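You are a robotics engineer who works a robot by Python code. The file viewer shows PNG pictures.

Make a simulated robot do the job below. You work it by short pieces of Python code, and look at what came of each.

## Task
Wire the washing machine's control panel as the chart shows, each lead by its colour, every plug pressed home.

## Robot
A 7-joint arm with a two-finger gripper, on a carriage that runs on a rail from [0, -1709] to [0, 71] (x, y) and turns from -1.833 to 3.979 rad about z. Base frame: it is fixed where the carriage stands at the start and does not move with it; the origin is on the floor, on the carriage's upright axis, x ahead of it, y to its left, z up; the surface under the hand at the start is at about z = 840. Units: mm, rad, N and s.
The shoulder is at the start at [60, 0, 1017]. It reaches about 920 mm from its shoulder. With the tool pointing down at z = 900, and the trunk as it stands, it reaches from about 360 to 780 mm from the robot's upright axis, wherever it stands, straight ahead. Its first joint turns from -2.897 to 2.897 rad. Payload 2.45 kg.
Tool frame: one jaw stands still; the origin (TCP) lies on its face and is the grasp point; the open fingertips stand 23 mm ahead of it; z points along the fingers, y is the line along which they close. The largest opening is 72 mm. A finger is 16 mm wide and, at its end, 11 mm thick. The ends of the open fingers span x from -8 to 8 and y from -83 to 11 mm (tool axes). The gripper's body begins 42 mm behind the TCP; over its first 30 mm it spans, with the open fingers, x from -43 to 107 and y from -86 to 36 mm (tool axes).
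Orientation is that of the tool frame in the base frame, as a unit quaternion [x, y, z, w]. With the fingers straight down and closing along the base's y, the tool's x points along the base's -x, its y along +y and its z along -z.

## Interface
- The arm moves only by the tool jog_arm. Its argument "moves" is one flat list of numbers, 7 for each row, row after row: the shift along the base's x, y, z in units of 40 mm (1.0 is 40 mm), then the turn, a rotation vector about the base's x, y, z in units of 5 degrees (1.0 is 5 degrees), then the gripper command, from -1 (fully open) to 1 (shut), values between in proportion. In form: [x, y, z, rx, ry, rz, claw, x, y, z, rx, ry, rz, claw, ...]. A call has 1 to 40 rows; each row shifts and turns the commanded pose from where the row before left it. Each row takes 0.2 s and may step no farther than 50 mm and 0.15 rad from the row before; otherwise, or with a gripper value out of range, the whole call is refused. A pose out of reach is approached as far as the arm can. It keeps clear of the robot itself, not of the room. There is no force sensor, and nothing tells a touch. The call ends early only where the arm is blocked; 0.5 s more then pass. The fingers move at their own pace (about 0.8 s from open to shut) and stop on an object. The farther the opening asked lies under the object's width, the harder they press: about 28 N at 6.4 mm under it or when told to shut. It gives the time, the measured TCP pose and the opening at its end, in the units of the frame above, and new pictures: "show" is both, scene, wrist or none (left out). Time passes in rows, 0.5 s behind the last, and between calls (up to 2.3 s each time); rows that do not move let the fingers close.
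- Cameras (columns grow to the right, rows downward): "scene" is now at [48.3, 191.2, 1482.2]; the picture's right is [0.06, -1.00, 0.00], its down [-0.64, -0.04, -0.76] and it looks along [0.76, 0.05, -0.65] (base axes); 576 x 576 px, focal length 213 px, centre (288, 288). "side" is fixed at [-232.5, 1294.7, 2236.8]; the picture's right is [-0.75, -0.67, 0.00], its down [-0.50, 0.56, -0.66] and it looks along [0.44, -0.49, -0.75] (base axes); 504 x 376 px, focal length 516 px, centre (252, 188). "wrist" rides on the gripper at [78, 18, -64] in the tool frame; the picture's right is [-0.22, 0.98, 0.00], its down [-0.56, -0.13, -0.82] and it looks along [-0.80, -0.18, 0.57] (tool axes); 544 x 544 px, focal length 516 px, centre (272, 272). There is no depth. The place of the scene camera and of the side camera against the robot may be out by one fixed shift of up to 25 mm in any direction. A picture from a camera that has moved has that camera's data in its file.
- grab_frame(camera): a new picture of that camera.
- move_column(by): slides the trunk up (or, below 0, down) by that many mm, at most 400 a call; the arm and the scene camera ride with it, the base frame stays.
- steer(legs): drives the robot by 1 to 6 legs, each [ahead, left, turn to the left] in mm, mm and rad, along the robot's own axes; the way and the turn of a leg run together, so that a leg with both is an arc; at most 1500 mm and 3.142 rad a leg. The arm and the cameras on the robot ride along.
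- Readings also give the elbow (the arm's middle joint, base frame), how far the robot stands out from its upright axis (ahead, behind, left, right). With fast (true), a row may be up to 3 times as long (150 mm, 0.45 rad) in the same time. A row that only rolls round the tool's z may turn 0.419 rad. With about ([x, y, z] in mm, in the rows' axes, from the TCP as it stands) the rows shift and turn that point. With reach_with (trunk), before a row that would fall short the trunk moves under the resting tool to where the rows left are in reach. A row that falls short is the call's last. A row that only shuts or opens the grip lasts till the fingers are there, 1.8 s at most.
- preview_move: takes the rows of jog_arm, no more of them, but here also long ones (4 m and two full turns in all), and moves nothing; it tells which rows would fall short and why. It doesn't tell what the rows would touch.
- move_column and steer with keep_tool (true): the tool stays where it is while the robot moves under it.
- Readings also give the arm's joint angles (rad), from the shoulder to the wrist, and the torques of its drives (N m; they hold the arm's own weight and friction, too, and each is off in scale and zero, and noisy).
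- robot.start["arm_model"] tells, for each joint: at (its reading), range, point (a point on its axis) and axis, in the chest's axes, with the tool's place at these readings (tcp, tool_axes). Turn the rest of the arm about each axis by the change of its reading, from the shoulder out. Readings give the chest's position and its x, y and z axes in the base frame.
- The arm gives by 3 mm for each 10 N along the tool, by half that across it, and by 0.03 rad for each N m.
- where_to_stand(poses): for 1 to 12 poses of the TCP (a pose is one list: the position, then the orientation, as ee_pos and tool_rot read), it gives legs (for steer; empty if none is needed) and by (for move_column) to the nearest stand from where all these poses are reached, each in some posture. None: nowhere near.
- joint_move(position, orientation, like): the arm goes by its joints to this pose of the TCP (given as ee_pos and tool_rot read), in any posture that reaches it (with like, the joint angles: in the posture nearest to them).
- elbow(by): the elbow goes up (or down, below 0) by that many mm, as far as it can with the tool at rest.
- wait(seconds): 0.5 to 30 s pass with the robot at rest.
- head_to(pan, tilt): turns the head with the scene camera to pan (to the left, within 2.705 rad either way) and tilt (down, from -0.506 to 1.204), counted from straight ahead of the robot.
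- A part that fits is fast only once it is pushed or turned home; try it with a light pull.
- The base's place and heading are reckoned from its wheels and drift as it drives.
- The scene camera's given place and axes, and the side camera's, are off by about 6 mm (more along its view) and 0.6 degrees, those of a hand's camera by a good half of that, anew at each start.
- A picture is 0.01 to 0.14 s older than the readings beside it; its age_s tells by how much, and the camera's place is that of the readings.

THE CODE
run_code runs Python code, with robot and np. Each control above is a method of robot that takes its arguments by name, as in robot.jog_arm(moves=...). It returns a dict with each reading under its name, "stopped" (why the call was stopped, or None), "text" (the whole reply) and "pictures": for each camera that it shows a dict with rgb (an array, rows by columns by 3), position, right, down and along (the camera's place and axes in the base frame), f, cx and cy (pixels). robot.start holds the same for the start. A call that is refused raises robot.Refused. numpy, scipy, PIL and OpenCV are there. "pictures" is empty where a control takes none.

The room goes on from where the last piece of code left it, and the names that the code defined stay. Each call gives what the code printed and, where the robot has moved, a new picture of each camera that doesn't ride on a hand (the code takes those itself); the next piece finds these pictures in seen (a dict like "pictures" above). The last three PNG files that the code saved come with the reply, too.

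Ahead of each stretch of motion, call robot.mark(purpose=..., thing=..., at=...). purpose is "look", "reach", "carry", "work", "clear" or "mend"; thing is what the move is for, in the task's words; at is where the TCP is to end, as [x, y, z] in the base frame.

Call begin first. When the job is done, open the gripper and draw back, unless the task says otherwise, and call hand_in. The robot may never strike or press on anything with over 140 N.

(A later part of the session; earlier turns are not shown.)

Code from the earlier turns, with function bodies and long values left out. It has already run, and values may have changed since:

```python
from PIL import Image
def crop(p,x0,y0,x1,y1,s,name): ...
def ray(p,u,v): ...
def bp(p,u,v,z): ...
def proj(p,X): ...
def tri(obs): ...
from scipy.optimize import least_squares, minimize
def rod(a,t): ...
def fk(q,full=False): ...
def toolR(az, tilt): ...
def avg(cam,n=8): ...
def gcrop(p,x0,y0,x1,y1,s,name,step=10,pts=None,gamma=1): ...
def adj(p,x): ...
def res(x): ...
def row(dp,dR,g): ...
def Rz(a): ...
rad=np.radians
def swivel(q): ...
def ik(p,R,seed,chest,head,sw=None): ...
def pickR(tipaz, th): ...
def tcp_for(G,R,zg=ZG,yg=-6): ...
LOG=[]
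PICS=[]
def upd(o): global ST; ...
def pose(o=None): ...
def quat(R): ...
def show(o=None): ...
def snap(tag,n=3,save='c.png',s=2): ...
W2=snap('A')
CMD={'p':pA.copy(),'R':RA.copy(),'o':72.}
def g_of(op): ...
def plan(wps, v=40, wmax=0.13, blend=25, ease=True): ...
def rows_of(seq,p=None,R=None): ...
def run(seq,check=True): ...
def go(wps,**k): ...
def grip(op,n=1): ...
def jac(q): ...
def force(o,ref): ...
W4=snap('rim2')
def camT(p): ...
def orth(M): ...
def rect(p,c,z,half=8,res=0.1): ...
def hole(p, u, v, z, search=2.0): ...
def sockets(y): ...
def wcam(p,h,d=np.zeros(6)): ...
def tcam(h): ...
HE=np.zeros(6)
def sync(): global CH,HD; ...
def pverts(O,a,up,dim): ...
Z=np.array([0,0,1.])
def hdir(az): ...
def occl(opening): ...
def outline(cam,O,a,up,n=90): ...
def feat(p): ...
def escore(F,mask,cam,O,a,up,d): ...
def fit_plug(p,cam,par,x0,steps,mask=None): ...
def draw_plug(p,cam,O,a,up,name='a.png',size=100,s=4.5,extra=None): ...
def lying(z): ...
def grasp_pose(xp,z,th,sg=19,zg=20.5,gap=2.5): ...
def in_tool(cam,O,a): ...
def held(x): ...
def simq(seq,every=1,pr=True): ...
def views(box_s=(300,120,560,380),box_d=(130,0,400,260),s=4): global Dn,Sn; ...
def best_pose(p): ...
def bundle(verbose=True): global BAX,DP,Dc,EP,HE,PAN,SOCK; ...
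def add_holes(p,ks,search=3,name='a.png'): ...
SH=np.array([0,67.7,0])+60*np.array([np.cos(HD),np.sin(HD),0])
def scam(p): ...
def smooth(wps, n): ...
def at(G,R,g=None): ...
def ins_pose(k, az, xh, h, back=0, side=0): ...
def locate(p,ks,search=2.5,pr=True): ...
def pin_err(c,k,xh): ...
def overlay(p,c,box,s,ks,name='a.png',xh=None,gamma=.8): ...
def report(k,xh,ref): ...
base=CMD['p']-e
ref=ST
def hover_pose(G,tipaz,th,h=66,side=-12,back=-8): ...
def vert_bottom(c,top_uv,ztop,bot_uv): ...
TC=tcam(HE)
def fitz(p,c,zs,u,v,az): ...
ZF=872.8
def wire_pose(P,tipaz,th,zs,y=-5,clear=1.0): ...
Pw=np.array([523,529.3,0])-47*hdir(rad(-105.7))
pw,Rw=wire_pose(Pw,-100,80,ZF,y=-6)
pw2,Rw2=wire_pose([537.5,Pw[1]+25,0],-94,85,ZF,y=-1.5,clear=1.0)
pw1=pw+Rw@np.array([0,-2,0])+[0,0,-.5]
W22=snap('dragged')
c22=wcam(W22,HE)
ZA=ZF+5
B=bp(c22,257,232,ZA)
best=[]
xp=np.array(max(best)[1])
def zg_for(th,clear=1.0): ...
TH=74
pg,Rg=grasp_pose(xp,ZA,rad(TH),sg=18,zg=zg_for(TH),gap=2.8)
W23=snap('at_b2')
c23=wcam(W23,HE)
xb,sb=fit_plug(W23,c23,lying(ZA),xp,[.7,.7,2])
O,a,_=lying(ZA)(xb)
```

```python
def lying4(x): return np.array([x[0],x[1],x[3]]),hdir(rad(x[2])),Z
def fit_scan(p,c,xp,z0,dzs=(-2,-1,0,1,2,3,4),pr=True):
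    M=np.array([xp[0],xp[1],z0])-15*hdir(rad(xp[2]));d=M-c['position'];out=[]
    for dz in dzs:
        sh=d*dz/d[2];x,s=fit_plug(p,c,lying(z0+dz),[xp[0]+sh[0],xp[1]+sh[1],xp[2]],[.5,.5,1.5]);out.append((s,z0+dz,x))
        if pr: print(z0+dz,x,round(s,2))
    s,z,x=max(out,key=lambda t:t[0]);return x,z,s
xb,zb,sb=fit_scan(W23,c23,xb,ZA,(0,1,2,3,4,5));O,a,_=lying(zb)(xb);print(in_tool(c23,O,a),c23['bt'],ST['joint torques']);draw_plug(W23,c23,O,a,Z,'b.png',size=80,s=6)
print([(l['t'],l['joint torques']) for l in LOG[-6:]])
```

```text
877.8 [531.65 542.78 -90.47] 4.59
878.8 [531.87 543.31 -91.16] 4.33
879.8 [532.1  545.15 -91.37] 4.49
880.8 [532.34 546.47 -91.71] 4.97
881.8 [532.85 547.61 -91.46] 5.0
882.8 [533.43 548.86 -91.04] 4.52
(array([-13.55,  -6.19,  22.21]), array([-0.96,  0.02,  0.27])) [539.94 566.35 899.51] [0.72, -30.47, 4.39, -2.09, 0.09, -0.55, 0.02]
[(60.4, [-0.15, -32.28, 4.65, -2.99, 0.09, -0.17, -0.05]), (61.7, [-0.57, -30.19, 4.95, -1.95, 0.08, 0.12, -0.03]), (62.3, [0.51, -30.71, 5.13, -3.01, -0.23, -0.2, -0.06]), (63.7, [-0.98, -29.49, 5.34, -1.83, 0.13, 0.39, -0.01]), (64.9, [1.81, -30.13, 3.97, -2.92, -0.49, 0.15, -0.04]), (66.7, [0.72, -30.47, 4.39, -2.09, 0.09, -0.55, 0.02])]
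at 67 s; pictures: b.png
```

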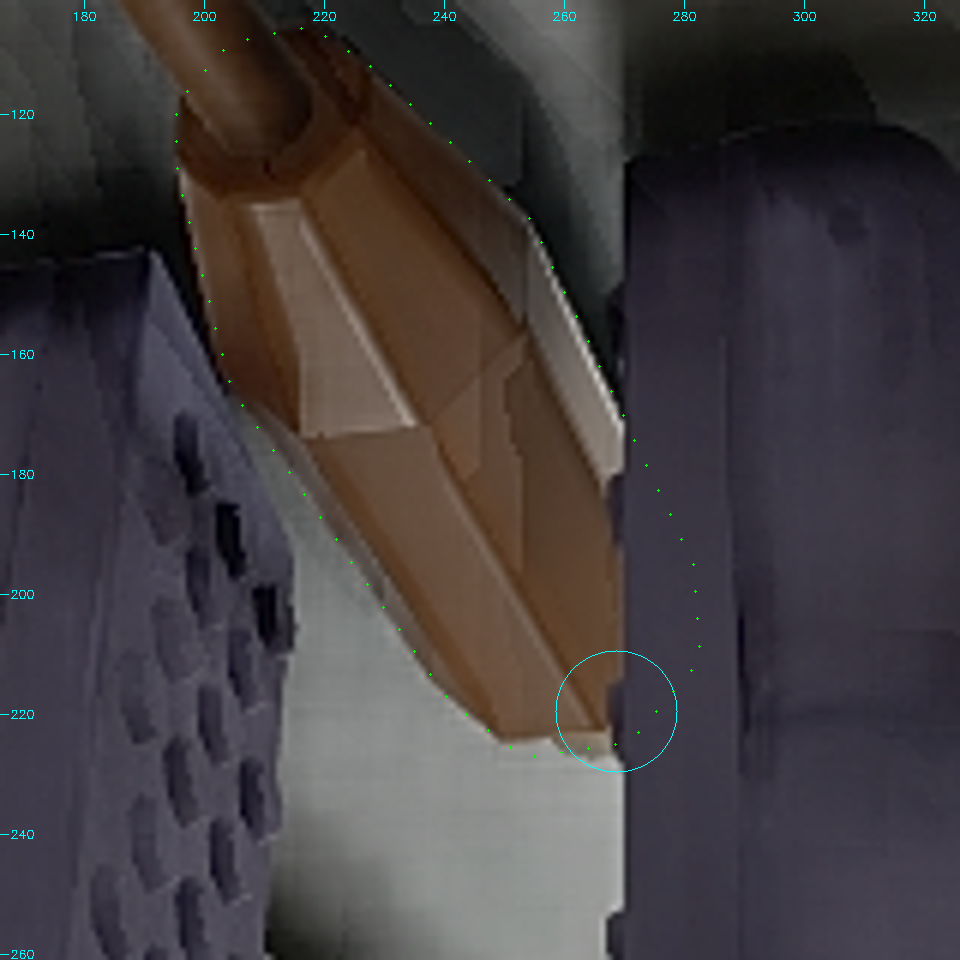

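```python
ZF=875.2;ZA=ZF+5
pc=CMD['p']+Rg@np.array([0,-1.5,0])+[0,3,1.5]
run([(pc,Rg,14.6),(pc,Rg,0),(pc,Rg,0)],check=False)
W24=snap('held_b2',save=None)
def fit_held(p,x0,y=-4.65,draw='b.png'):
    out=[]
    for dth in(-3,0,3):
      for ds in(-2,0,2):
        par=lambda x:held([x[0],y,x[1],x[2]])
        x,s=fit_plug(p,TC,par,[x0[0]+ds,x0[2],x0[3]+dth],[.7,.7,1.5]);out.append((round(s,2),x[0],y,x[1],x[2]))
    out.sort(reverse=True);xh=np.array(out[0][1:]);print('held',xh,[o[0] for o in out])
    if draw: draw_plug(p,TC,*held(xh),draw,size=80,s=6)
    return xh
XH2=fit_held(W24,[-17,-4.6,25,74]);gcrop(W24,100,50,400,350,3,'c.png',step=20);None
```

```text
t 67.5 pos [538.4, 569.2, 898.2] err [ 0.78 -0.99 -1.41] [-0.25  0.26 -0.01] open 9.3 q [ 0.4   1.35  1.27  0.6   2.69 -2.35  0.43] sw 70 chestz 975.0 
held [-15.75  -4.65  24.51  72.9 ] [np.float64(4.01), np.float64(4.01), np.float64(4.01), np.float64(4.01), np.float64(4.01), np.float64(4.0), np.float64(3.47), np.float64(3.25), np.float64(2.56)]
at 68 s; pictures: scene, side, b.png, c.png
```

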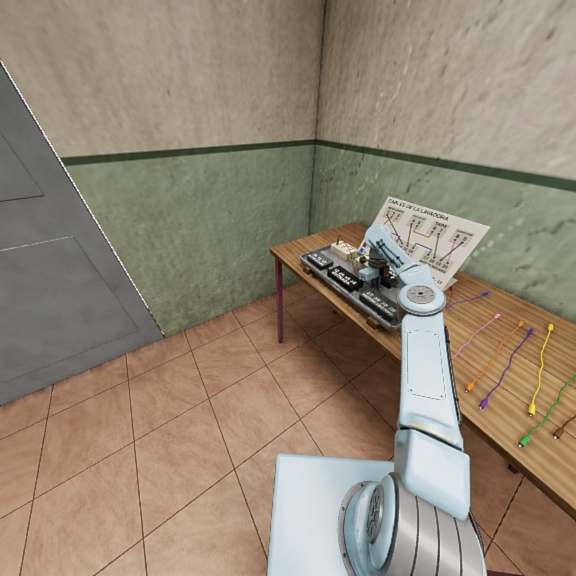

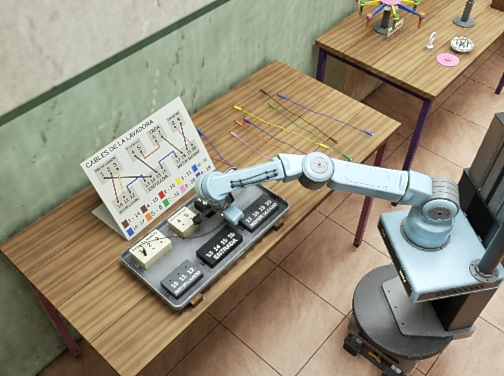

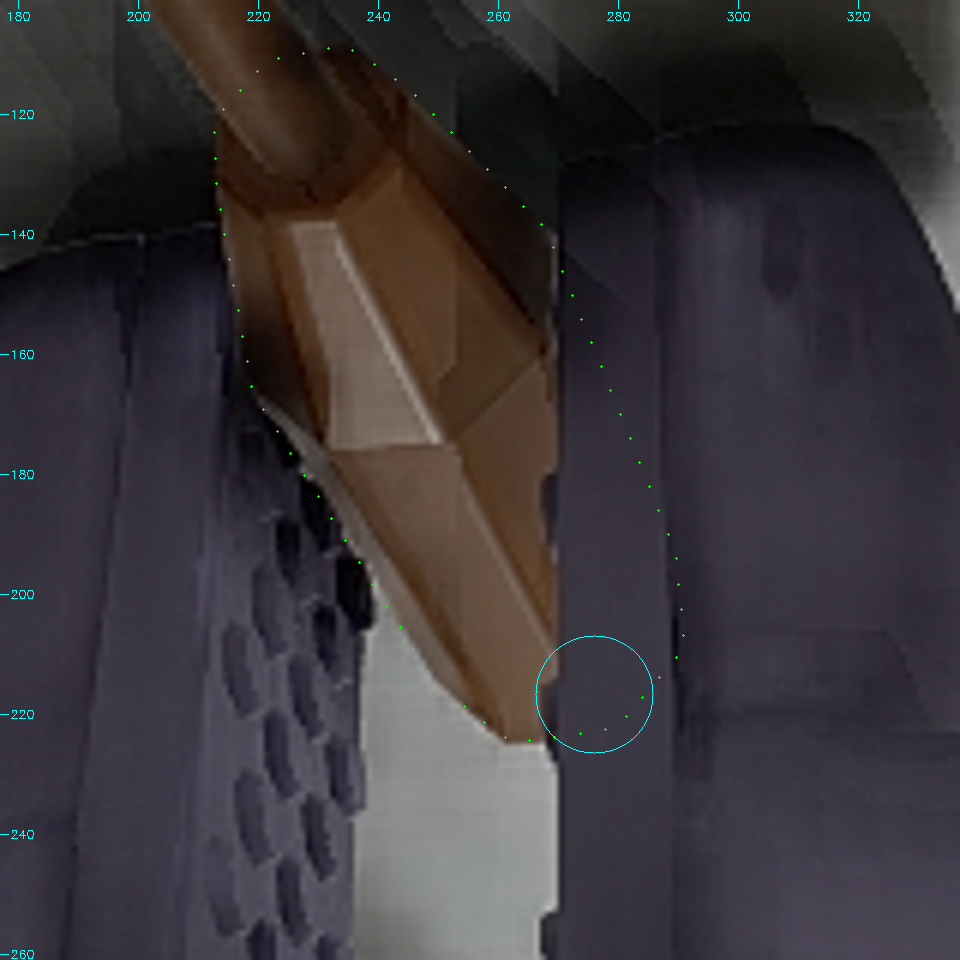

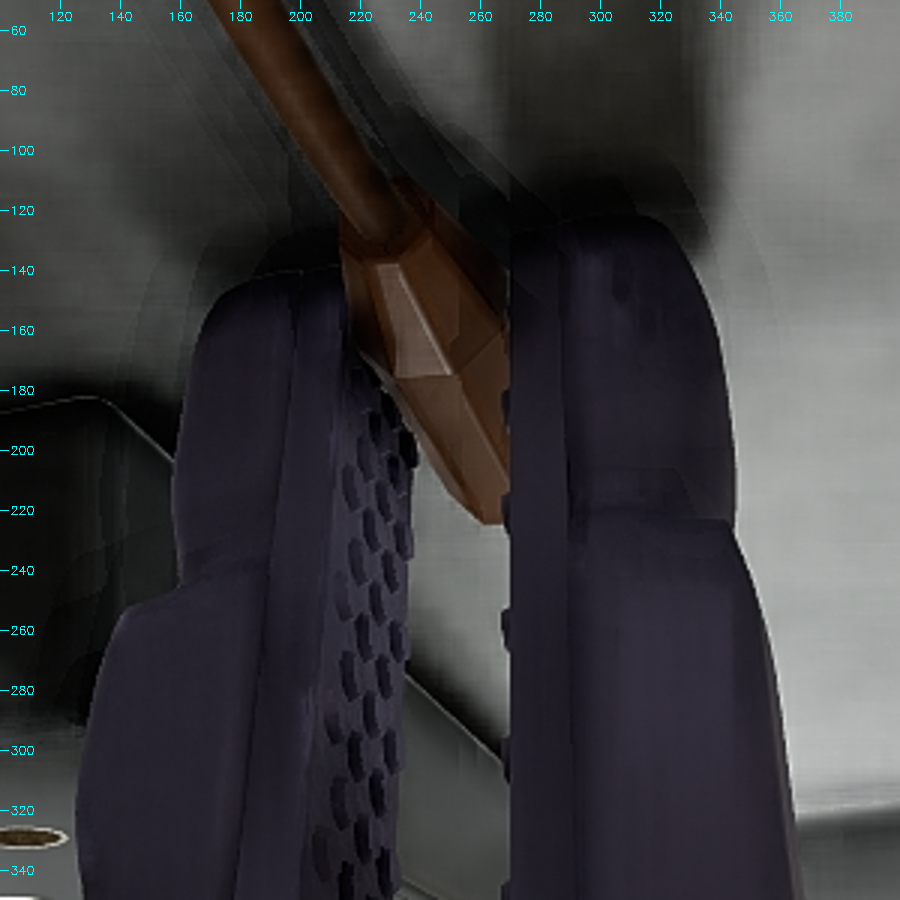

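```python
FILLED={1}
def visible(p,c,skip=()):
    m=occl(p['st']['opening']);m[90:245,205:300]=1 if p['st']['opening']<12 else m[90:245,205:300];out=[];an=np.linspace(0,2*np.pi,16,endpoint=False)
    for k in SOCK:
        if k in FILLED or k in skip or (SOCK[k]-c['position'])@c['along']<30: continue
        uv=proj(c,SOCK[k]+4.2*np.stack([np.cos(an),np.sin(an),0*an],1))
        if (uv<1).any() or (uv>542).any(): continue
        if m[uv[:,1].astype(int),uv[:,0].astype(int)].mean()<.25: out.append(k)
    return out
def locate2(p,skip=(),smin=1200):
    c=wcam(p,HE);ob=[]
    for k in visible(p,c,skip):
        uv,s,_=hole(c,*proj(c,SOCK[k]),SOCK[k][2],2.25);off=(bp(c,*uv,SOCK[k][2])-SOCK[k])[:2];ok=s>smin and np.linalg.norm(off)<2.6
        print(' hole',k,off,round(s),'' if ok else 'REJ')
        if ok: ob.append((k,uv))
    def f(d):
        cc=wcam(p,HE,d);return np.r_[np.ravel([(proj(cc,SOCK[k])-uv)/.6 for k,uv in ob]),d[:3]/.45,d[3:]/.0015]
    d=least_squares(f,np.zeros(6),x_scale=[1,1,1,.002,.002,.002],loss='soft_l1',f_scale=2).x if ob else np.zeros(6)
    p['obs']=ob;return wcam(p,HE,d)
def above(k,xh,tag):
    global WA,CA,XC
    WA=snap(tag,save=None);CA=locate2(WA);XC=fit_held(WA,xh,draw=None)
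    print('pin err',pin_err(CA,k,XC),'with earlier fit',pin_err(CA,k,xh)[0])
    overlay(WA,CA,(0,0,544,544),2,[k]+[o[0] for o in WA['obs']],'c.png',xh=XC)
pI,RI=ins_pose(14,25,XH2,7)
p0=CMD['p'].copy();R0_=CMD['R'].copy()
seq=plan([(p0+[0,0,35],R0_,0,20),([525,600,975],toolR(rad(62),rad(15)),0),([490,660,975],toolR(rad(35),rad(58)),0),(pI+[0,0,14],RI,0),(pI,RI,0,8)],v=35,wmax=.14)
simq(seq,3)
robot.mark(purpose='carry',thing='brown lead, second plug',at=[float(v) for v in pI])
run(seq);above(14,XH2,'above14')
```

```text
0 [537.62 570.19 909.6 ] [ 0.39  1.34  1.28  0.58  2.71 -2.37  0.44] 0.0 0.02 
3 [533.17 580.69 948.84] [ 0.48  1.25  1.32  0.75  2.66 -2.13  0.53] 0.0 0.18 
6 [525.54 598.71 973.26] [ 0.64  1.18  1.38  1.06  2.44 -1.64  0.71] 0.0 0.16 
9 [509.51 626.55 975.  ] [ 0.72  1.17  1.43  1.38  1.91 -1.29  1.14] 0.0 0.19 
12 [492.83 655.14 975.  ] [ 0.68  1.21  1.42  1.57  1.36 -1.32  1.77] 0.0 0.21 
15 [471.03 675.04 954.05] [ 0.56  1.31  1.34  1.62  1.06 -1.72  2.3 ] 0.0 0.13 
17 [471.03 675.04 942.06] [ 0.55  1.32  1.33  1.63  1.04 -1.72  2.32] 0.0 0.01 
t 71.5 pos [470.8, 674.7, 942.6] err [-0.23 -0.34  0.54] [ 0.05 -0.01  0.03] open 9.3 q [ 0.5   1.18  1.12  1.63  1.1  -1.58  2.43] sw 56 chestz 976.2 
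 hole 15 [-0.08 -0.02] 20549 
held [-15.63  -4.65  24.03  73.9 ] [np.float64(4.92), np.float64(4.91), np.float64(4.91), np.float64(4.91), np.float64(4.77), np.float64(4.77), np.float64(4.71), np.float64(4.71), np.float64(4.33)]
pin err (array([-0.07,  0.05,  8.14]), array([-0.92, -0.35])) with earlier fit [0.48 0.3  7.89]
at 72 s; pictures: scene, side, c.png
```

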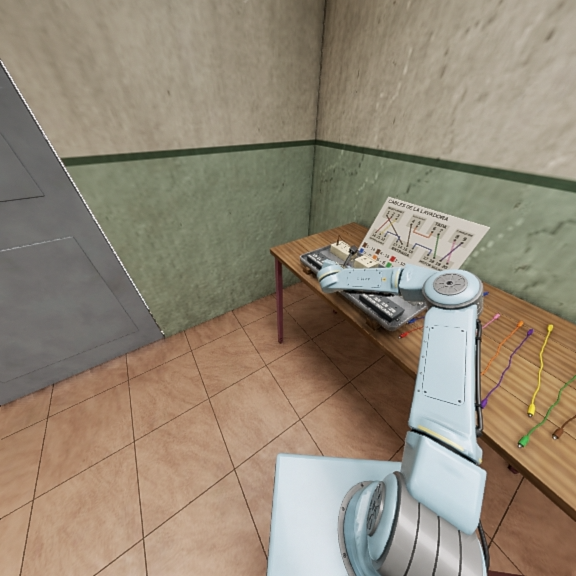

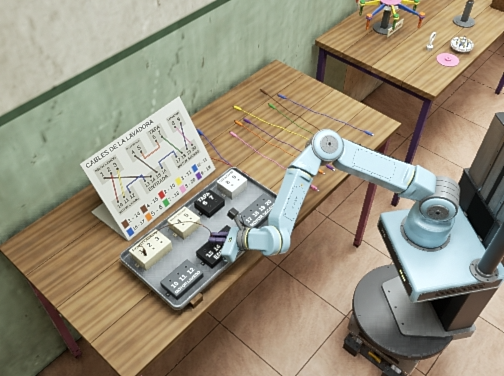

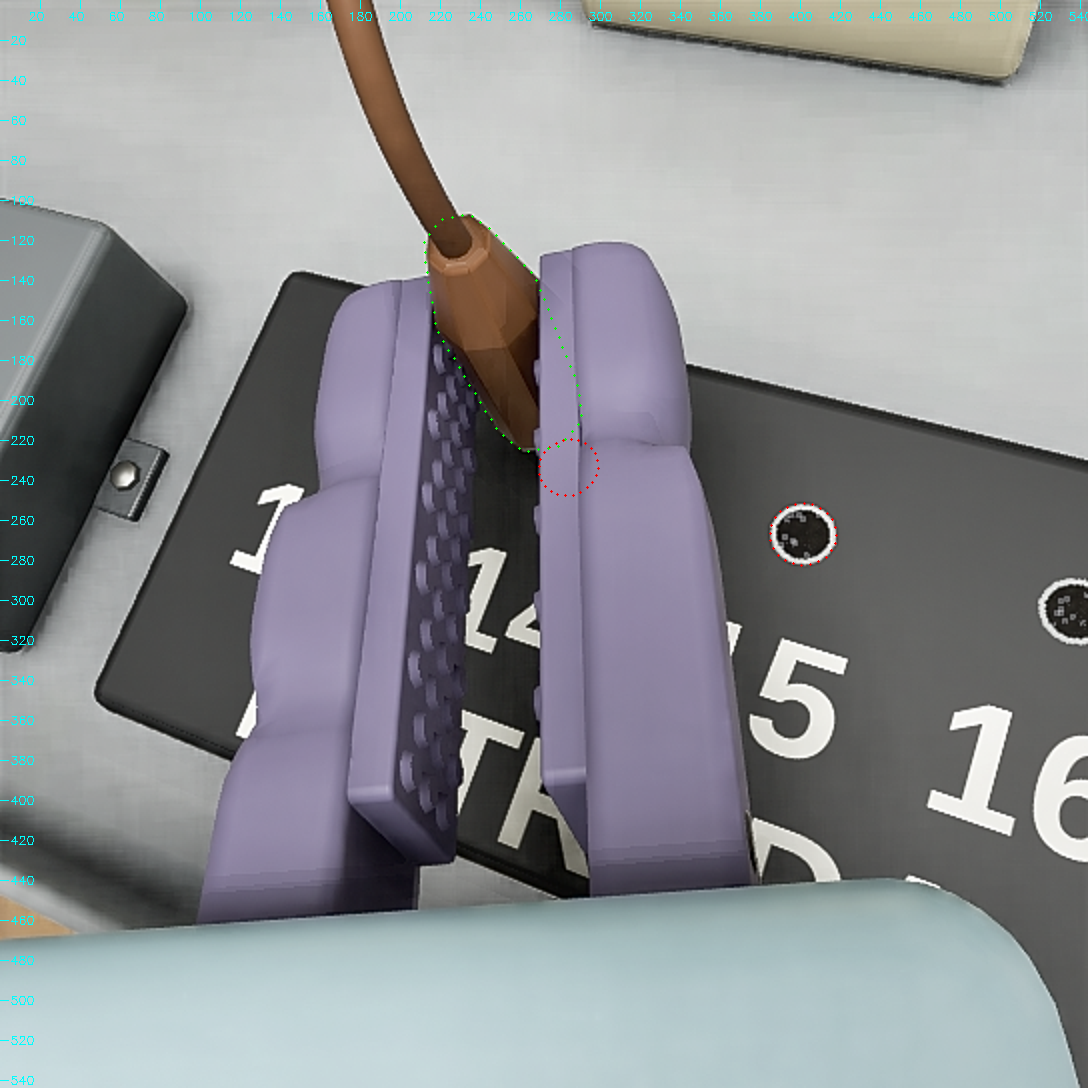

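```python
def tipnow(k,xh):
    p,R=pose();O,a,_=held(xh);return p+R@(O+10*a)-SOCK[k]
def fz(ref):
    q=np.array(ST['joint angles']);J=jac(q)[2];d=np.array(ST['joint torques'])-ref['joint torques'];return float(J@d/(J@J))
def press(k,xh,name,over=None,two=True):
    global base,ref
    e,_=pin_err(CA,k,xh);base=CMD['p']-e;ref=ST;r=np.linalg.norm((SOCK[k]-SH)[:2]);over=over or max(8.5,12.5*(r/930)**2)
    robot.mark(purpose='work',thing=f'{name} plug into socket {k}',at=[float(v) for v in base-[0,0,10]])
    if two:
        go([(base+[0,0,2],None,0,5),(base+[0,0,-7],None,0,5)],ease=False);t=tipnow(k,xh);print('   tip',t,'Fz',round(fz(ref),1))
        if t[2]>-2.2: print('NOT ENTERED');return False
        go([(base+[0,0,-10-over],None,0,4)],ease=False)
    else: go([(base+[0,0,2],None,0,5),(base+[0,0,-10-over],None,0,4.5)],ease=False)
    t1=tipnow(k,xh);F=fz(ref);print('   tip',t1,'Fz',round(F,1))
    Wp=snap(f'pressed{k}',n=2,save=None);cp=locate2(Wp);e1=pin_err(cp,k,xh)[0];print('   by camera',e1)
    if e1[2]>-8.8 or F>-17: print('CHECK: not at depth or low force');overlay(Wp,cp,(0,0,544,544),2,[k],'c.png',xh=xh);return False
    return pull(k,xh,e1[2],Wp)
def pull(k,xh,depth,Wp,up=None):
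    global WQ
    r=np.linalg.norm((SOCK[k]-SH)[:2]);up=up or max(2.0,2.8*(r/930)**2)
    go([(base+[0,0,depth+up],None,0,7)],ease=False);F=fz(ref)
    WQ=snap(f'pulled{k}',n=2,save=None);cq=locate2(WQ);e2=pin_err(cq,k,xh)[0];print('   pull Fz',round(F,1),'tip',e2,'moved',round(e2[2]-depth,2))
    Image.fromarray(np.hstack([overlay(p,cq,(150,70,450,330),2,[],None,xh=xh) for p in (WA,Wp,WQ)])).save('b.png')
    ok=e2[2]-depth<1.0 and F>2
    if ok: FILLED.add(k);globals()['SEAT']=depth
    print('HOLDS' if ok else 'CHECK PULL');return ok
ok=press(14,XC,'brown')
```

```text
t 72.6 pos [470.8, 675.3, 929.6] err [-0.3   0.31  2.68] [ 0.41 -0.18 -0.03] open 9.3 q [ 0.5   1.19  1.11  1.63  1.07 -1.59  2.46] sw 56 chestz 976.4 
   tip [-0.66  0.23 -5.07] Fz -8.0
t 73.3 pos [471.3, 675.4, 923.7] err [0.2  0.41 8.28] [ 0.79 -1.02  0.11] open 9.3 q [ 0.49  1.2   1.1   1.64  1.05 -1.6   2.48] sw 56 chestz 977.6 
   tip [  0.27   0.57 -10.68] Fz -20.8
 hole 15 [0.2  0.25] 25006 
   by camera [ -0.13   0.11 -10.26]
t 73.9 pos [471.6, 675.6, 924.1] err [ 0.5   0.61 -1.56] [ 0.19 -0.23  0.08] open 9.3 q [ 0.49  1.2   1.1   1.63  1.07 -1.59  2.46] sw 56 chestz 975.2 
 hole 15 [ 0.46 -0.3 ] 20962 
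   pull Fz 0.1 tip [ -0.29  -0.01 -10.09] moved 0.17
CHECK PULL
at 74 s; pictures: scene, side, b.png
```

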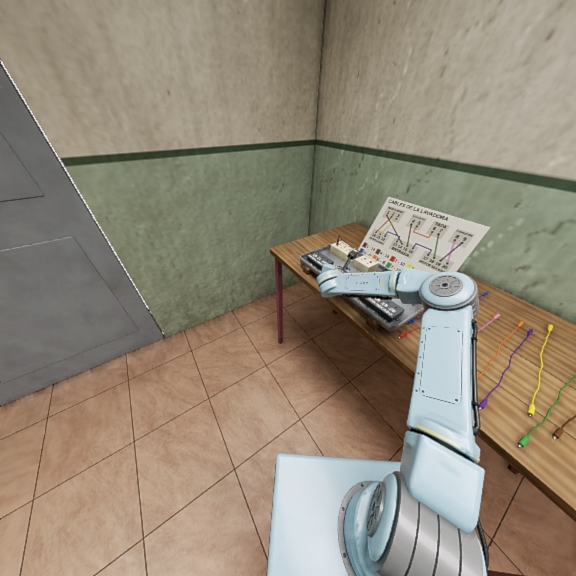

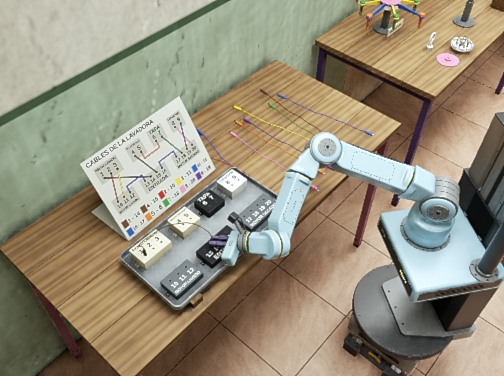

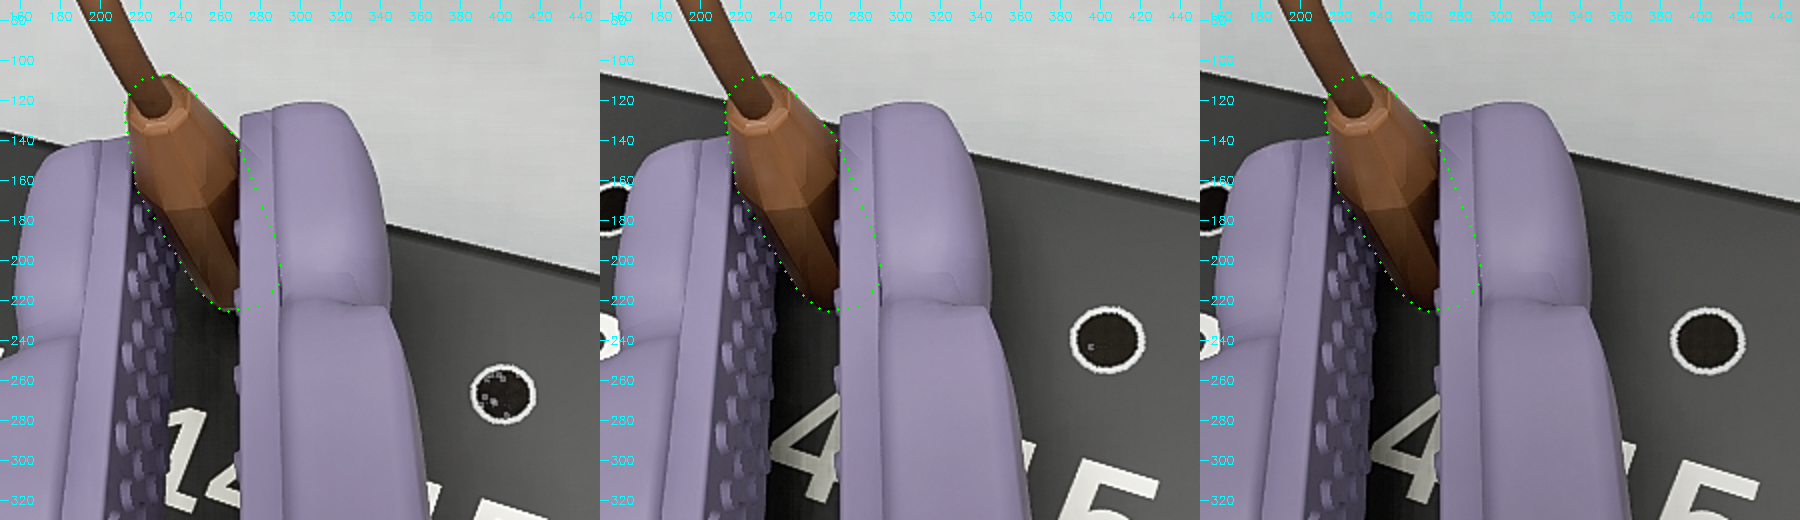

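```python
ok=pull(14,XC,-10.26,PICS[-2],up=4.0)
```

```text
t 74.3 pos [470.9, 675.8, 924.1] err [-0.2   0.81 -3.56] [-0.02  0.31  0.01] open 9.3 q [ 0.49  1.19  1.1   1.63  1.08 -1.58  2.45] sw 56 chestz 975.3 
 hole 15 [-0.62  0.12] 23011 
   pull Fz 5.2 tip [ -0.29   0.01 -10.29] moved -0.03
HOLDS
at 74 s; pictures: scene, side, b.png
```

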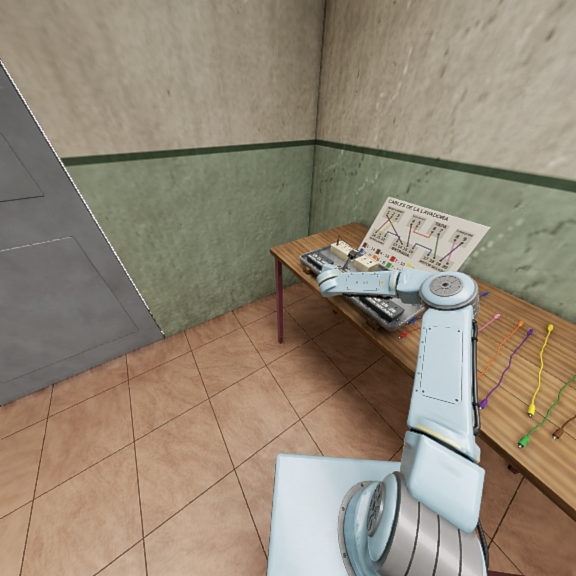

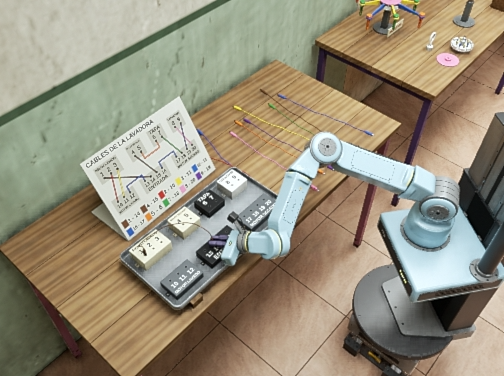

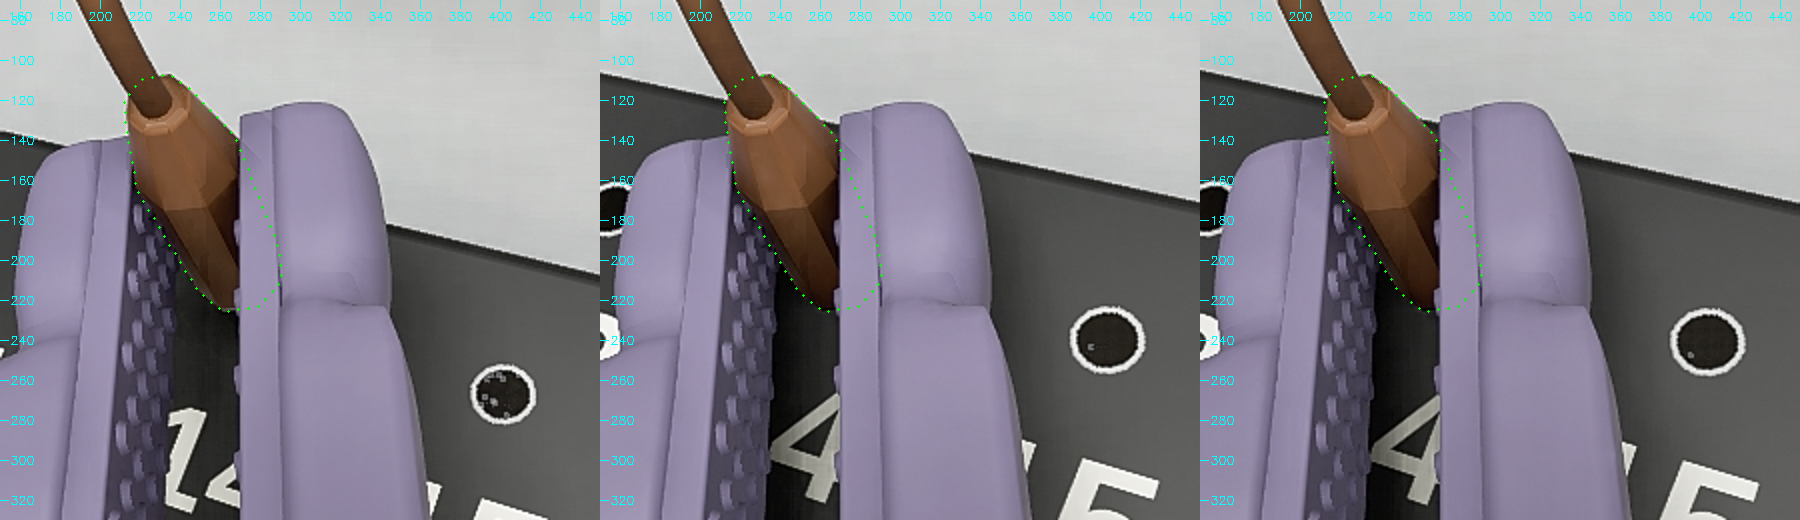

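```python
def release(k,name,op=16.5,backoff=45,upz=30):
    R=CMD['R'];pr=base+[0,0,SEAT+1.5];rt=R[:,1];hz=np.cross(Z,rt)
    end=pr+rt*3-hz*backoff+[0,0,upz]
    robot.mark(purpose='clear',thing=f'{name} plug in socket {k}',at=[float(v) for v in end])
    run([(pr,R,op),(pr+rt*2,R,op),(pr+rt*2.5-hz*8+[0,0,2],R,op),(pr+rt*3-hz*24+[0,0,12],R,op),(end,R,op)])
def tourpic(): views(box_s=(290,200,560,420),box_d=(110,70,390,330),s=4)
release(14,'brown')
c4=wcam(W4,HE,DP[id(W4)]);c2=wcam(W2,HE,DP[id(W2)])
print([bp(c2,u/2,v/2,841.5)[:2] for u,v in[(893,718),(930,640),(985,555),(1030,465),(1060,380),(1085,300)]],[bp(c2,u/2,v/2,841.5)[:2] for u,v in[(975,350),(1030,260),(1085,150)]])
print('rim outer',[bp(c2,u/2,v/2,890)[:2] for u,v in[(795,880),(910,535),(1003,255),(1068,50)]])
```

```text
t 75.8 pos [430.9, 652.4, 953.8] err [-0.68 -0.86 -1.36] [-0.09  0.39  0.28] open 16.0 q [ 0.52  1.11  1.14  1.78  1.19 -1.7   2.54] sw 54 chestz 975.3 
[array([482.77, 370.05]), array([508.41, 367.19]), array([537.2 , 360.22]), array([566.04, 356.45]), array([591.92, 356.19]), array([615.79, 356.79])] [array([593.85, 381.34]), array([622.93, 374.75]), array([656.93, 370.06])]
rim outer [array([440.41, 389.7 ]), array([534.1 , 389.85]), array([607.14, 390.04]), array([658.84, 390.87])]
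at 76 s; pictures: scene, side
```

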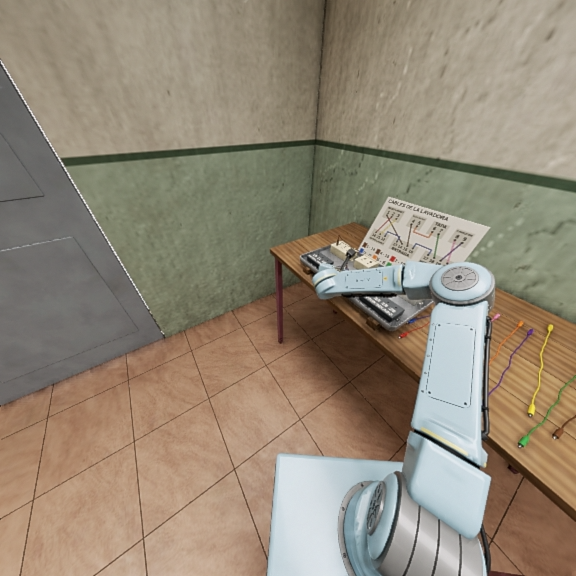

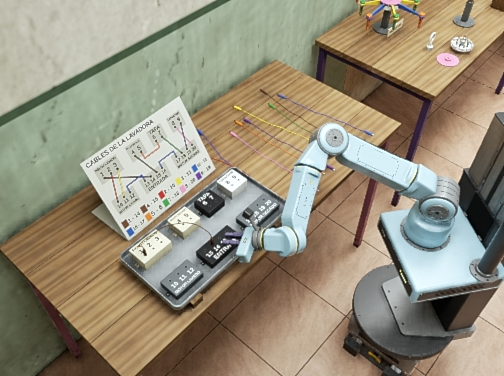

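```python
W25=snap('off14',save='a.png',s=1.6)
ZT=840.;ZP=844.8
pw,Rw=wire_pose([540,359.8,0],172,90,ZT,y=-6,clear=0.0)
seq=plan([(CMD['p']+[5,-30,35],toolR(rad(22),rad(62)),13),([520,420,985],toolR(rad(0),rad(15)),13),(pw+[0,-3,75],Rw,13),(pw+[0,0,22],Rw,13,25)],v=45,wmax=.145)
robot.mark(purpose='reach',thing='red lead, wire',at=[float(v) for v in pw])
run(seq);W26=snap('over_redwire');tourpic()
```

```text
t 78.8 pos [539.9, 352.8, 884.8] err [ 0.74 -1.06 -0.2 ] [ 0.11 -0.01 -0.02] open 13.0 q [ 1.17  1.17  1.33  1.61  2.45 -1.59  1.88] sw 65 chestz 975.0
at 79 s; pictures: scene, side, c.png, a.png, b.png
```

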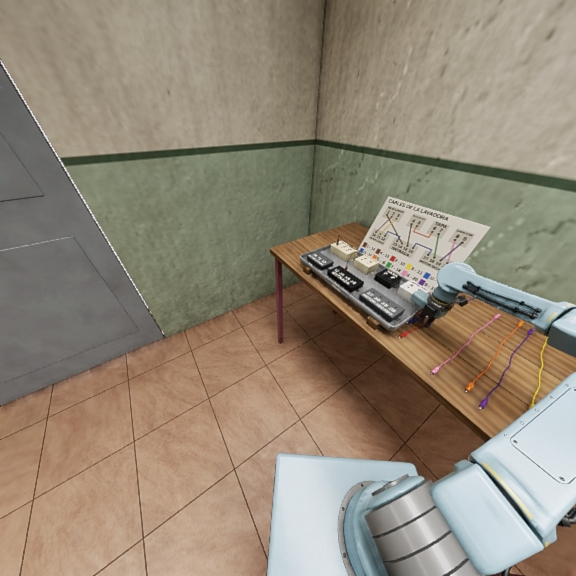

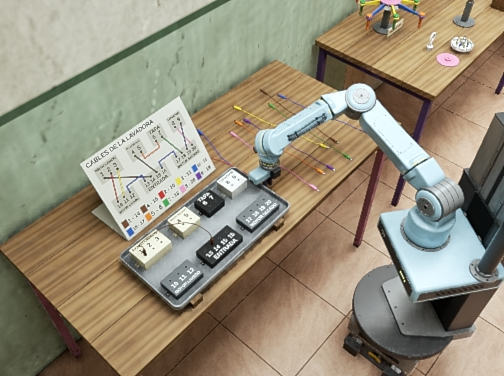

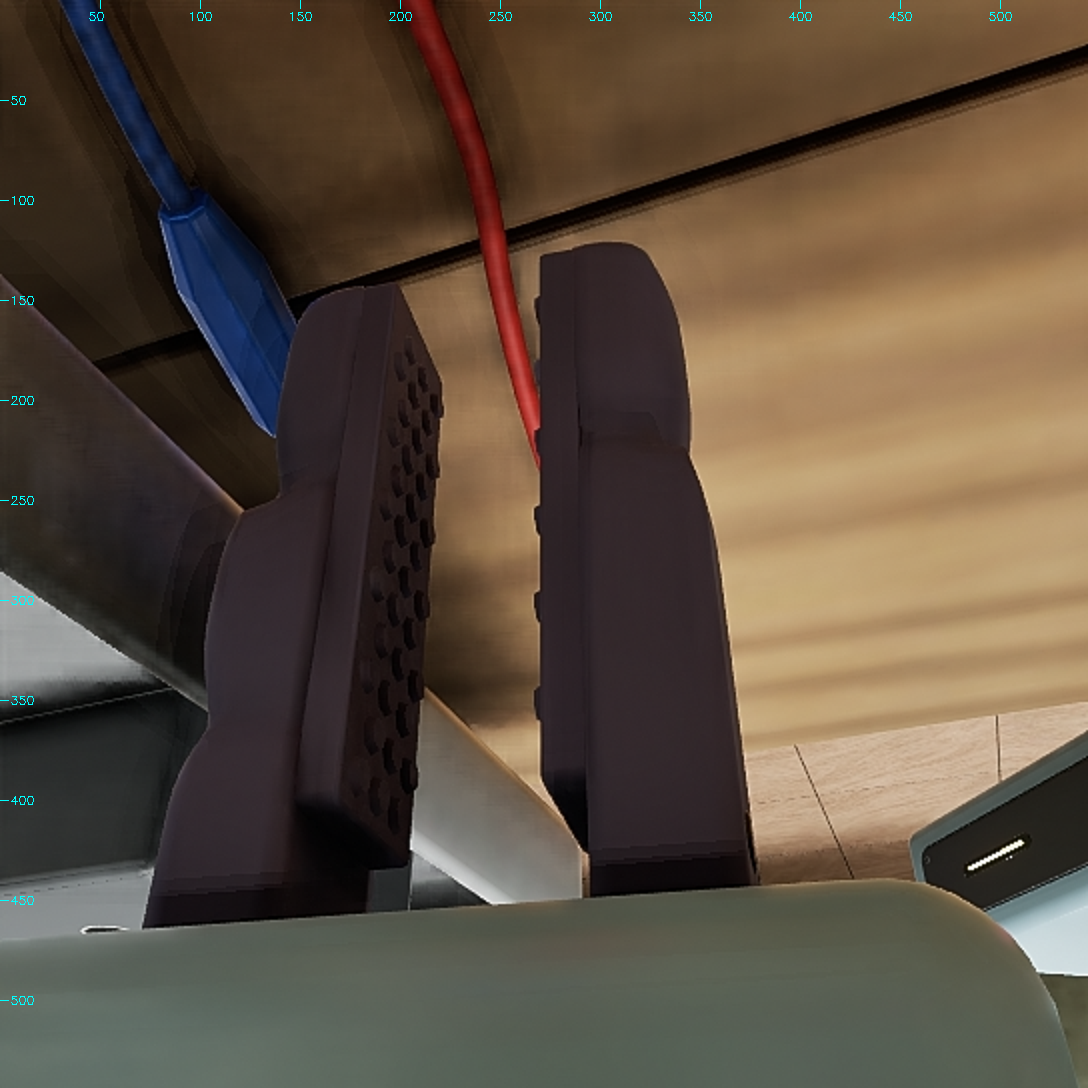

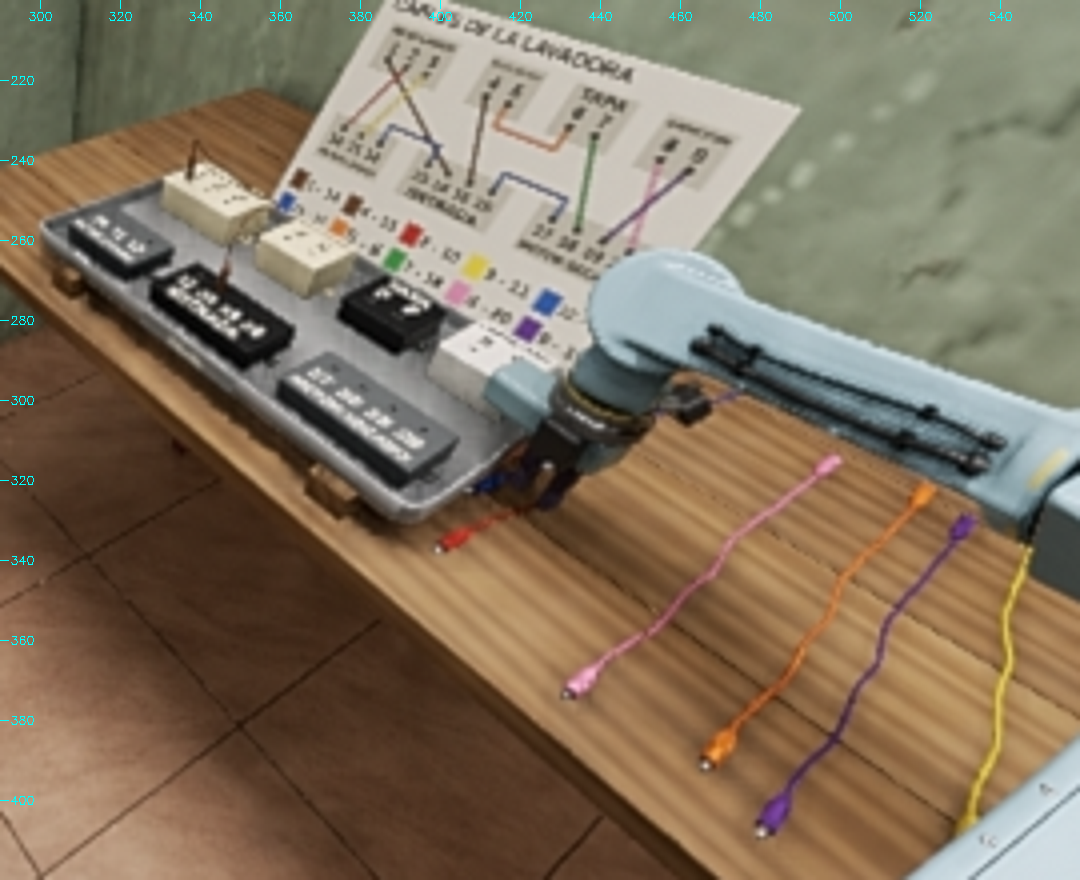

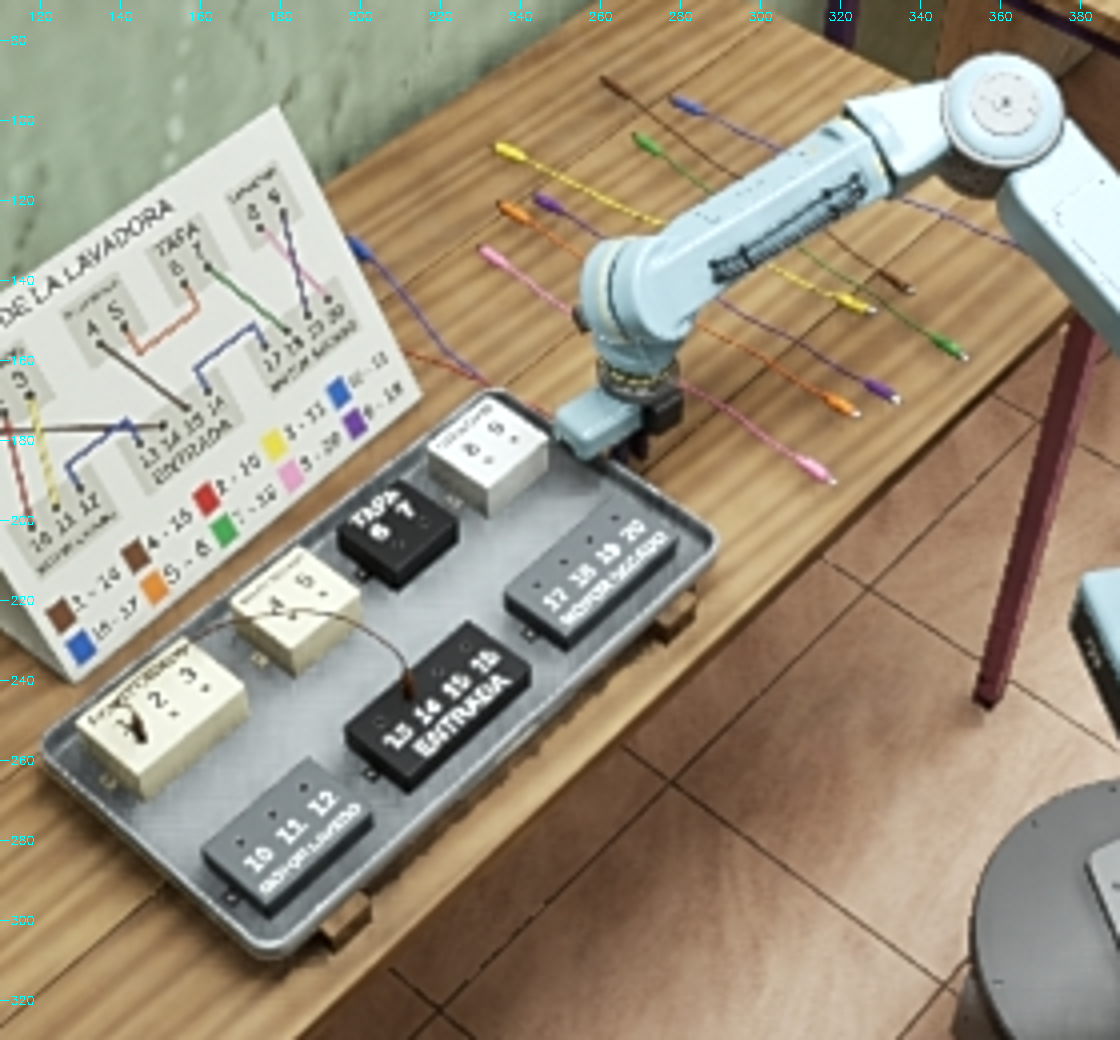

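```python
c26=wcam(W26,HE);pts=np.array([bp(c26,u/2,v/2,841.8) for u,v in[(425,5),(470,125),(495,250),(513,345),(535,440)]]);print(pts)
print('blue',fit_plug(W26,c26,lying(ZP),[*(bp(c26,91,103,ZP)+34*hdir(rad(165)))[:2],165],[1,1,3]))
yw=np.interp(540,pts[::-1,0],pts[::-1,1]);print(yw)
pw,Rw=wire_pose([540,yw,0],172,90,ZT,y=-5,clear=-0.8)
go([(pw,Rw,13,10)])
pw1=pw+Rw@np.array([0,-2.5,0])
run([(pw1,Rw,0)]*2,check=False)
W27=snap('pinch_red')
```

```text
[[564.26 356.97 841.8 ]
 [550.73 358.16 841.8 ]
 [534.19 362.2  841.8 ]
 [518.66 366.13 841.8 ]
 [499.35 370.41 841.8 ]]
blue (array([521.89, 398.79, 167.98]), np.float64(7.494102196702916))
360.7819740203334
t 79.9 pos [538.7, 355.7, 864.7] err [-0.6  -0.13  2.5 ] [ 0.11 -0.12  0.09] open 13.0 q [ 1.17  1.21  1.32  1.62  2.4  -1.57  1.9 ] sw 66 chestz 976.4 
t 80.4 pos [538.3, 357.2, 864.5] err [-1.35 -1.11  2.3 ] [0.   0.   0.09] open 1.0 q [ 1.16  1.21  1.32  1.62  2.4  -1.57  1.89] sw 66 chestz 976.2
at 80 s; pictures: scene, side, c.png
```

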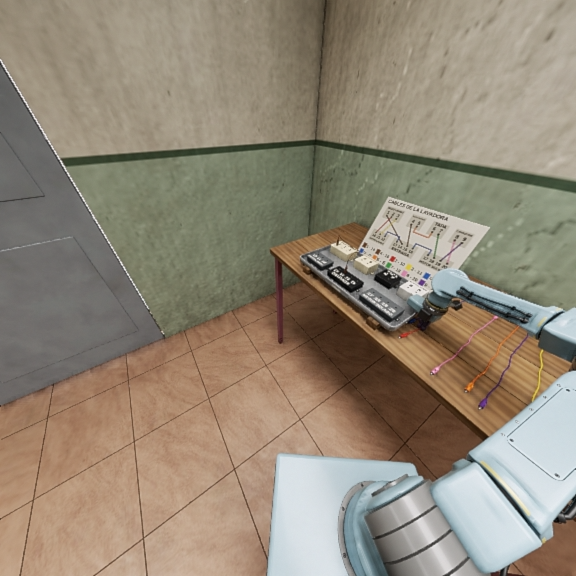

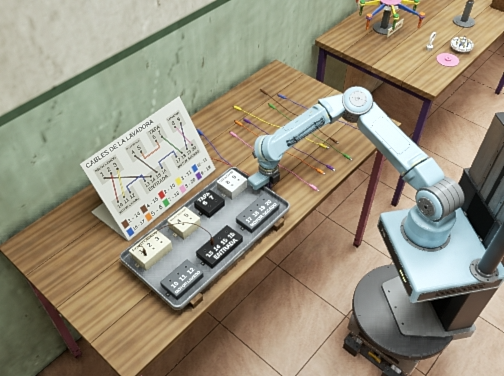

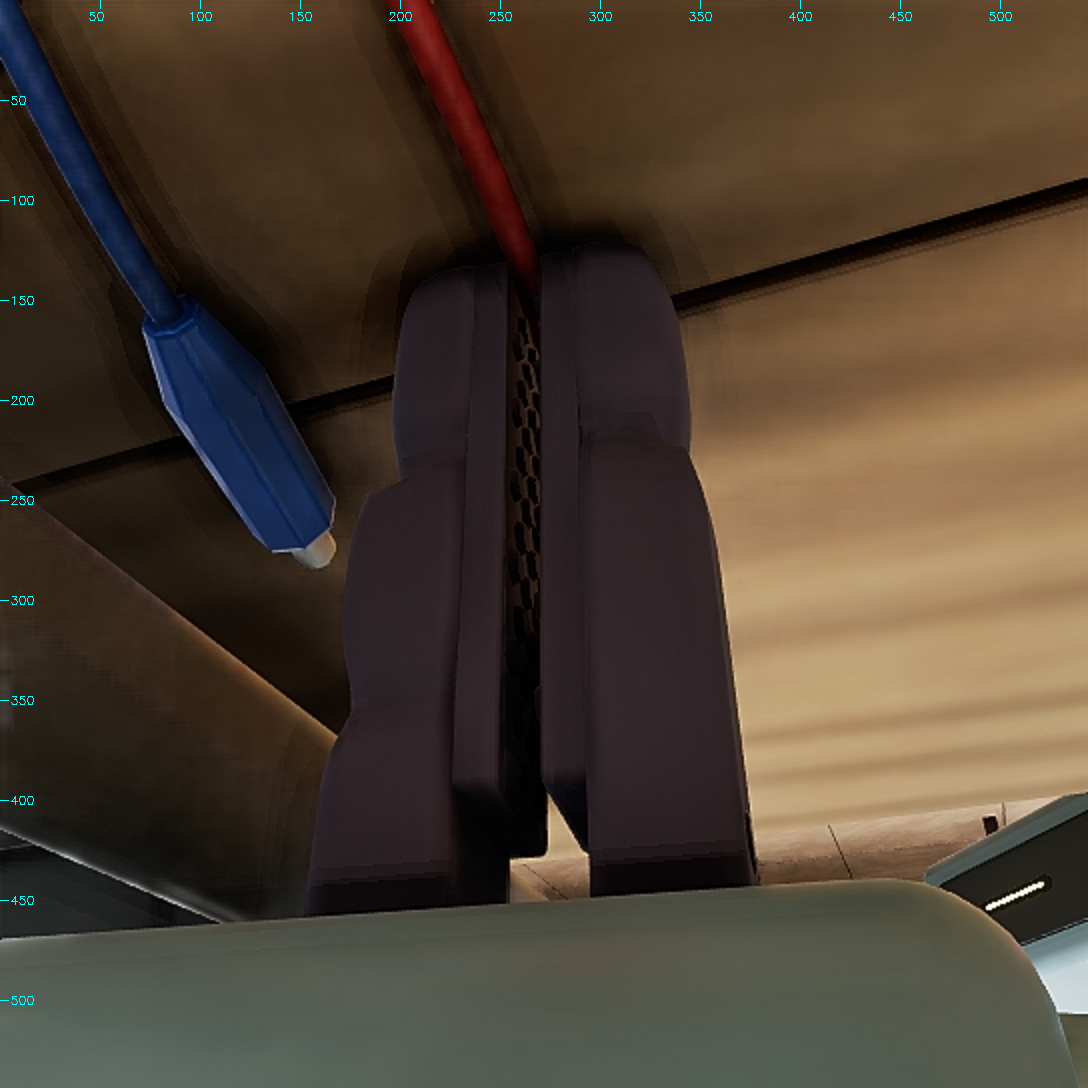

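```python
p0=CMD['p'].copy()
robot.mark(purpose='work',thing='red lead, draw its plug clear of the tray',at=[590,288,867])
go([(p0+[3,-4,8],Rw,0,12),([560,318,870],Rw,0,22),([590,288,867],Rw,0,22)])
ph,Rh=hover_pose([512,322,ZP],160,75,h=80,back=-14)
robot.mark(purpose='reach',thing='red lead, first plug',at=[float(v) for v in ph])
run([(CMD['p'],Rw,16)]+plan([(CMD['p']+[0,-2,22],Rw,18,22),(ph,Rh,20)],v=35))
W28=snap('hover_red');views(box_s=(370,280,470,370),box_d=(210,130,330,230),s=6)
```

```text
t 82.0 pos [592.2, 287.7, 867.3] err [ 2.2 -0.3  0.3] [ 0.11 -0.01  0.09] open 1.0 q [ 1.27  1.24  1.34  1.51  2.42 -1.64  1.72] sw 68 chestz 974.9 
t 83.9 pos [541.2, 300.2, 917.7] err [ 1.14  1.18 -0.75] [ 0.18  0.14 -0.01] open 20.0 q [ 1.29  1.14  1.34  1.52  2.81 -1.72  1.89] sw 64 chestz 975.0
at 84 s; pictures: scene, side, c.png, a.png, b.png
```

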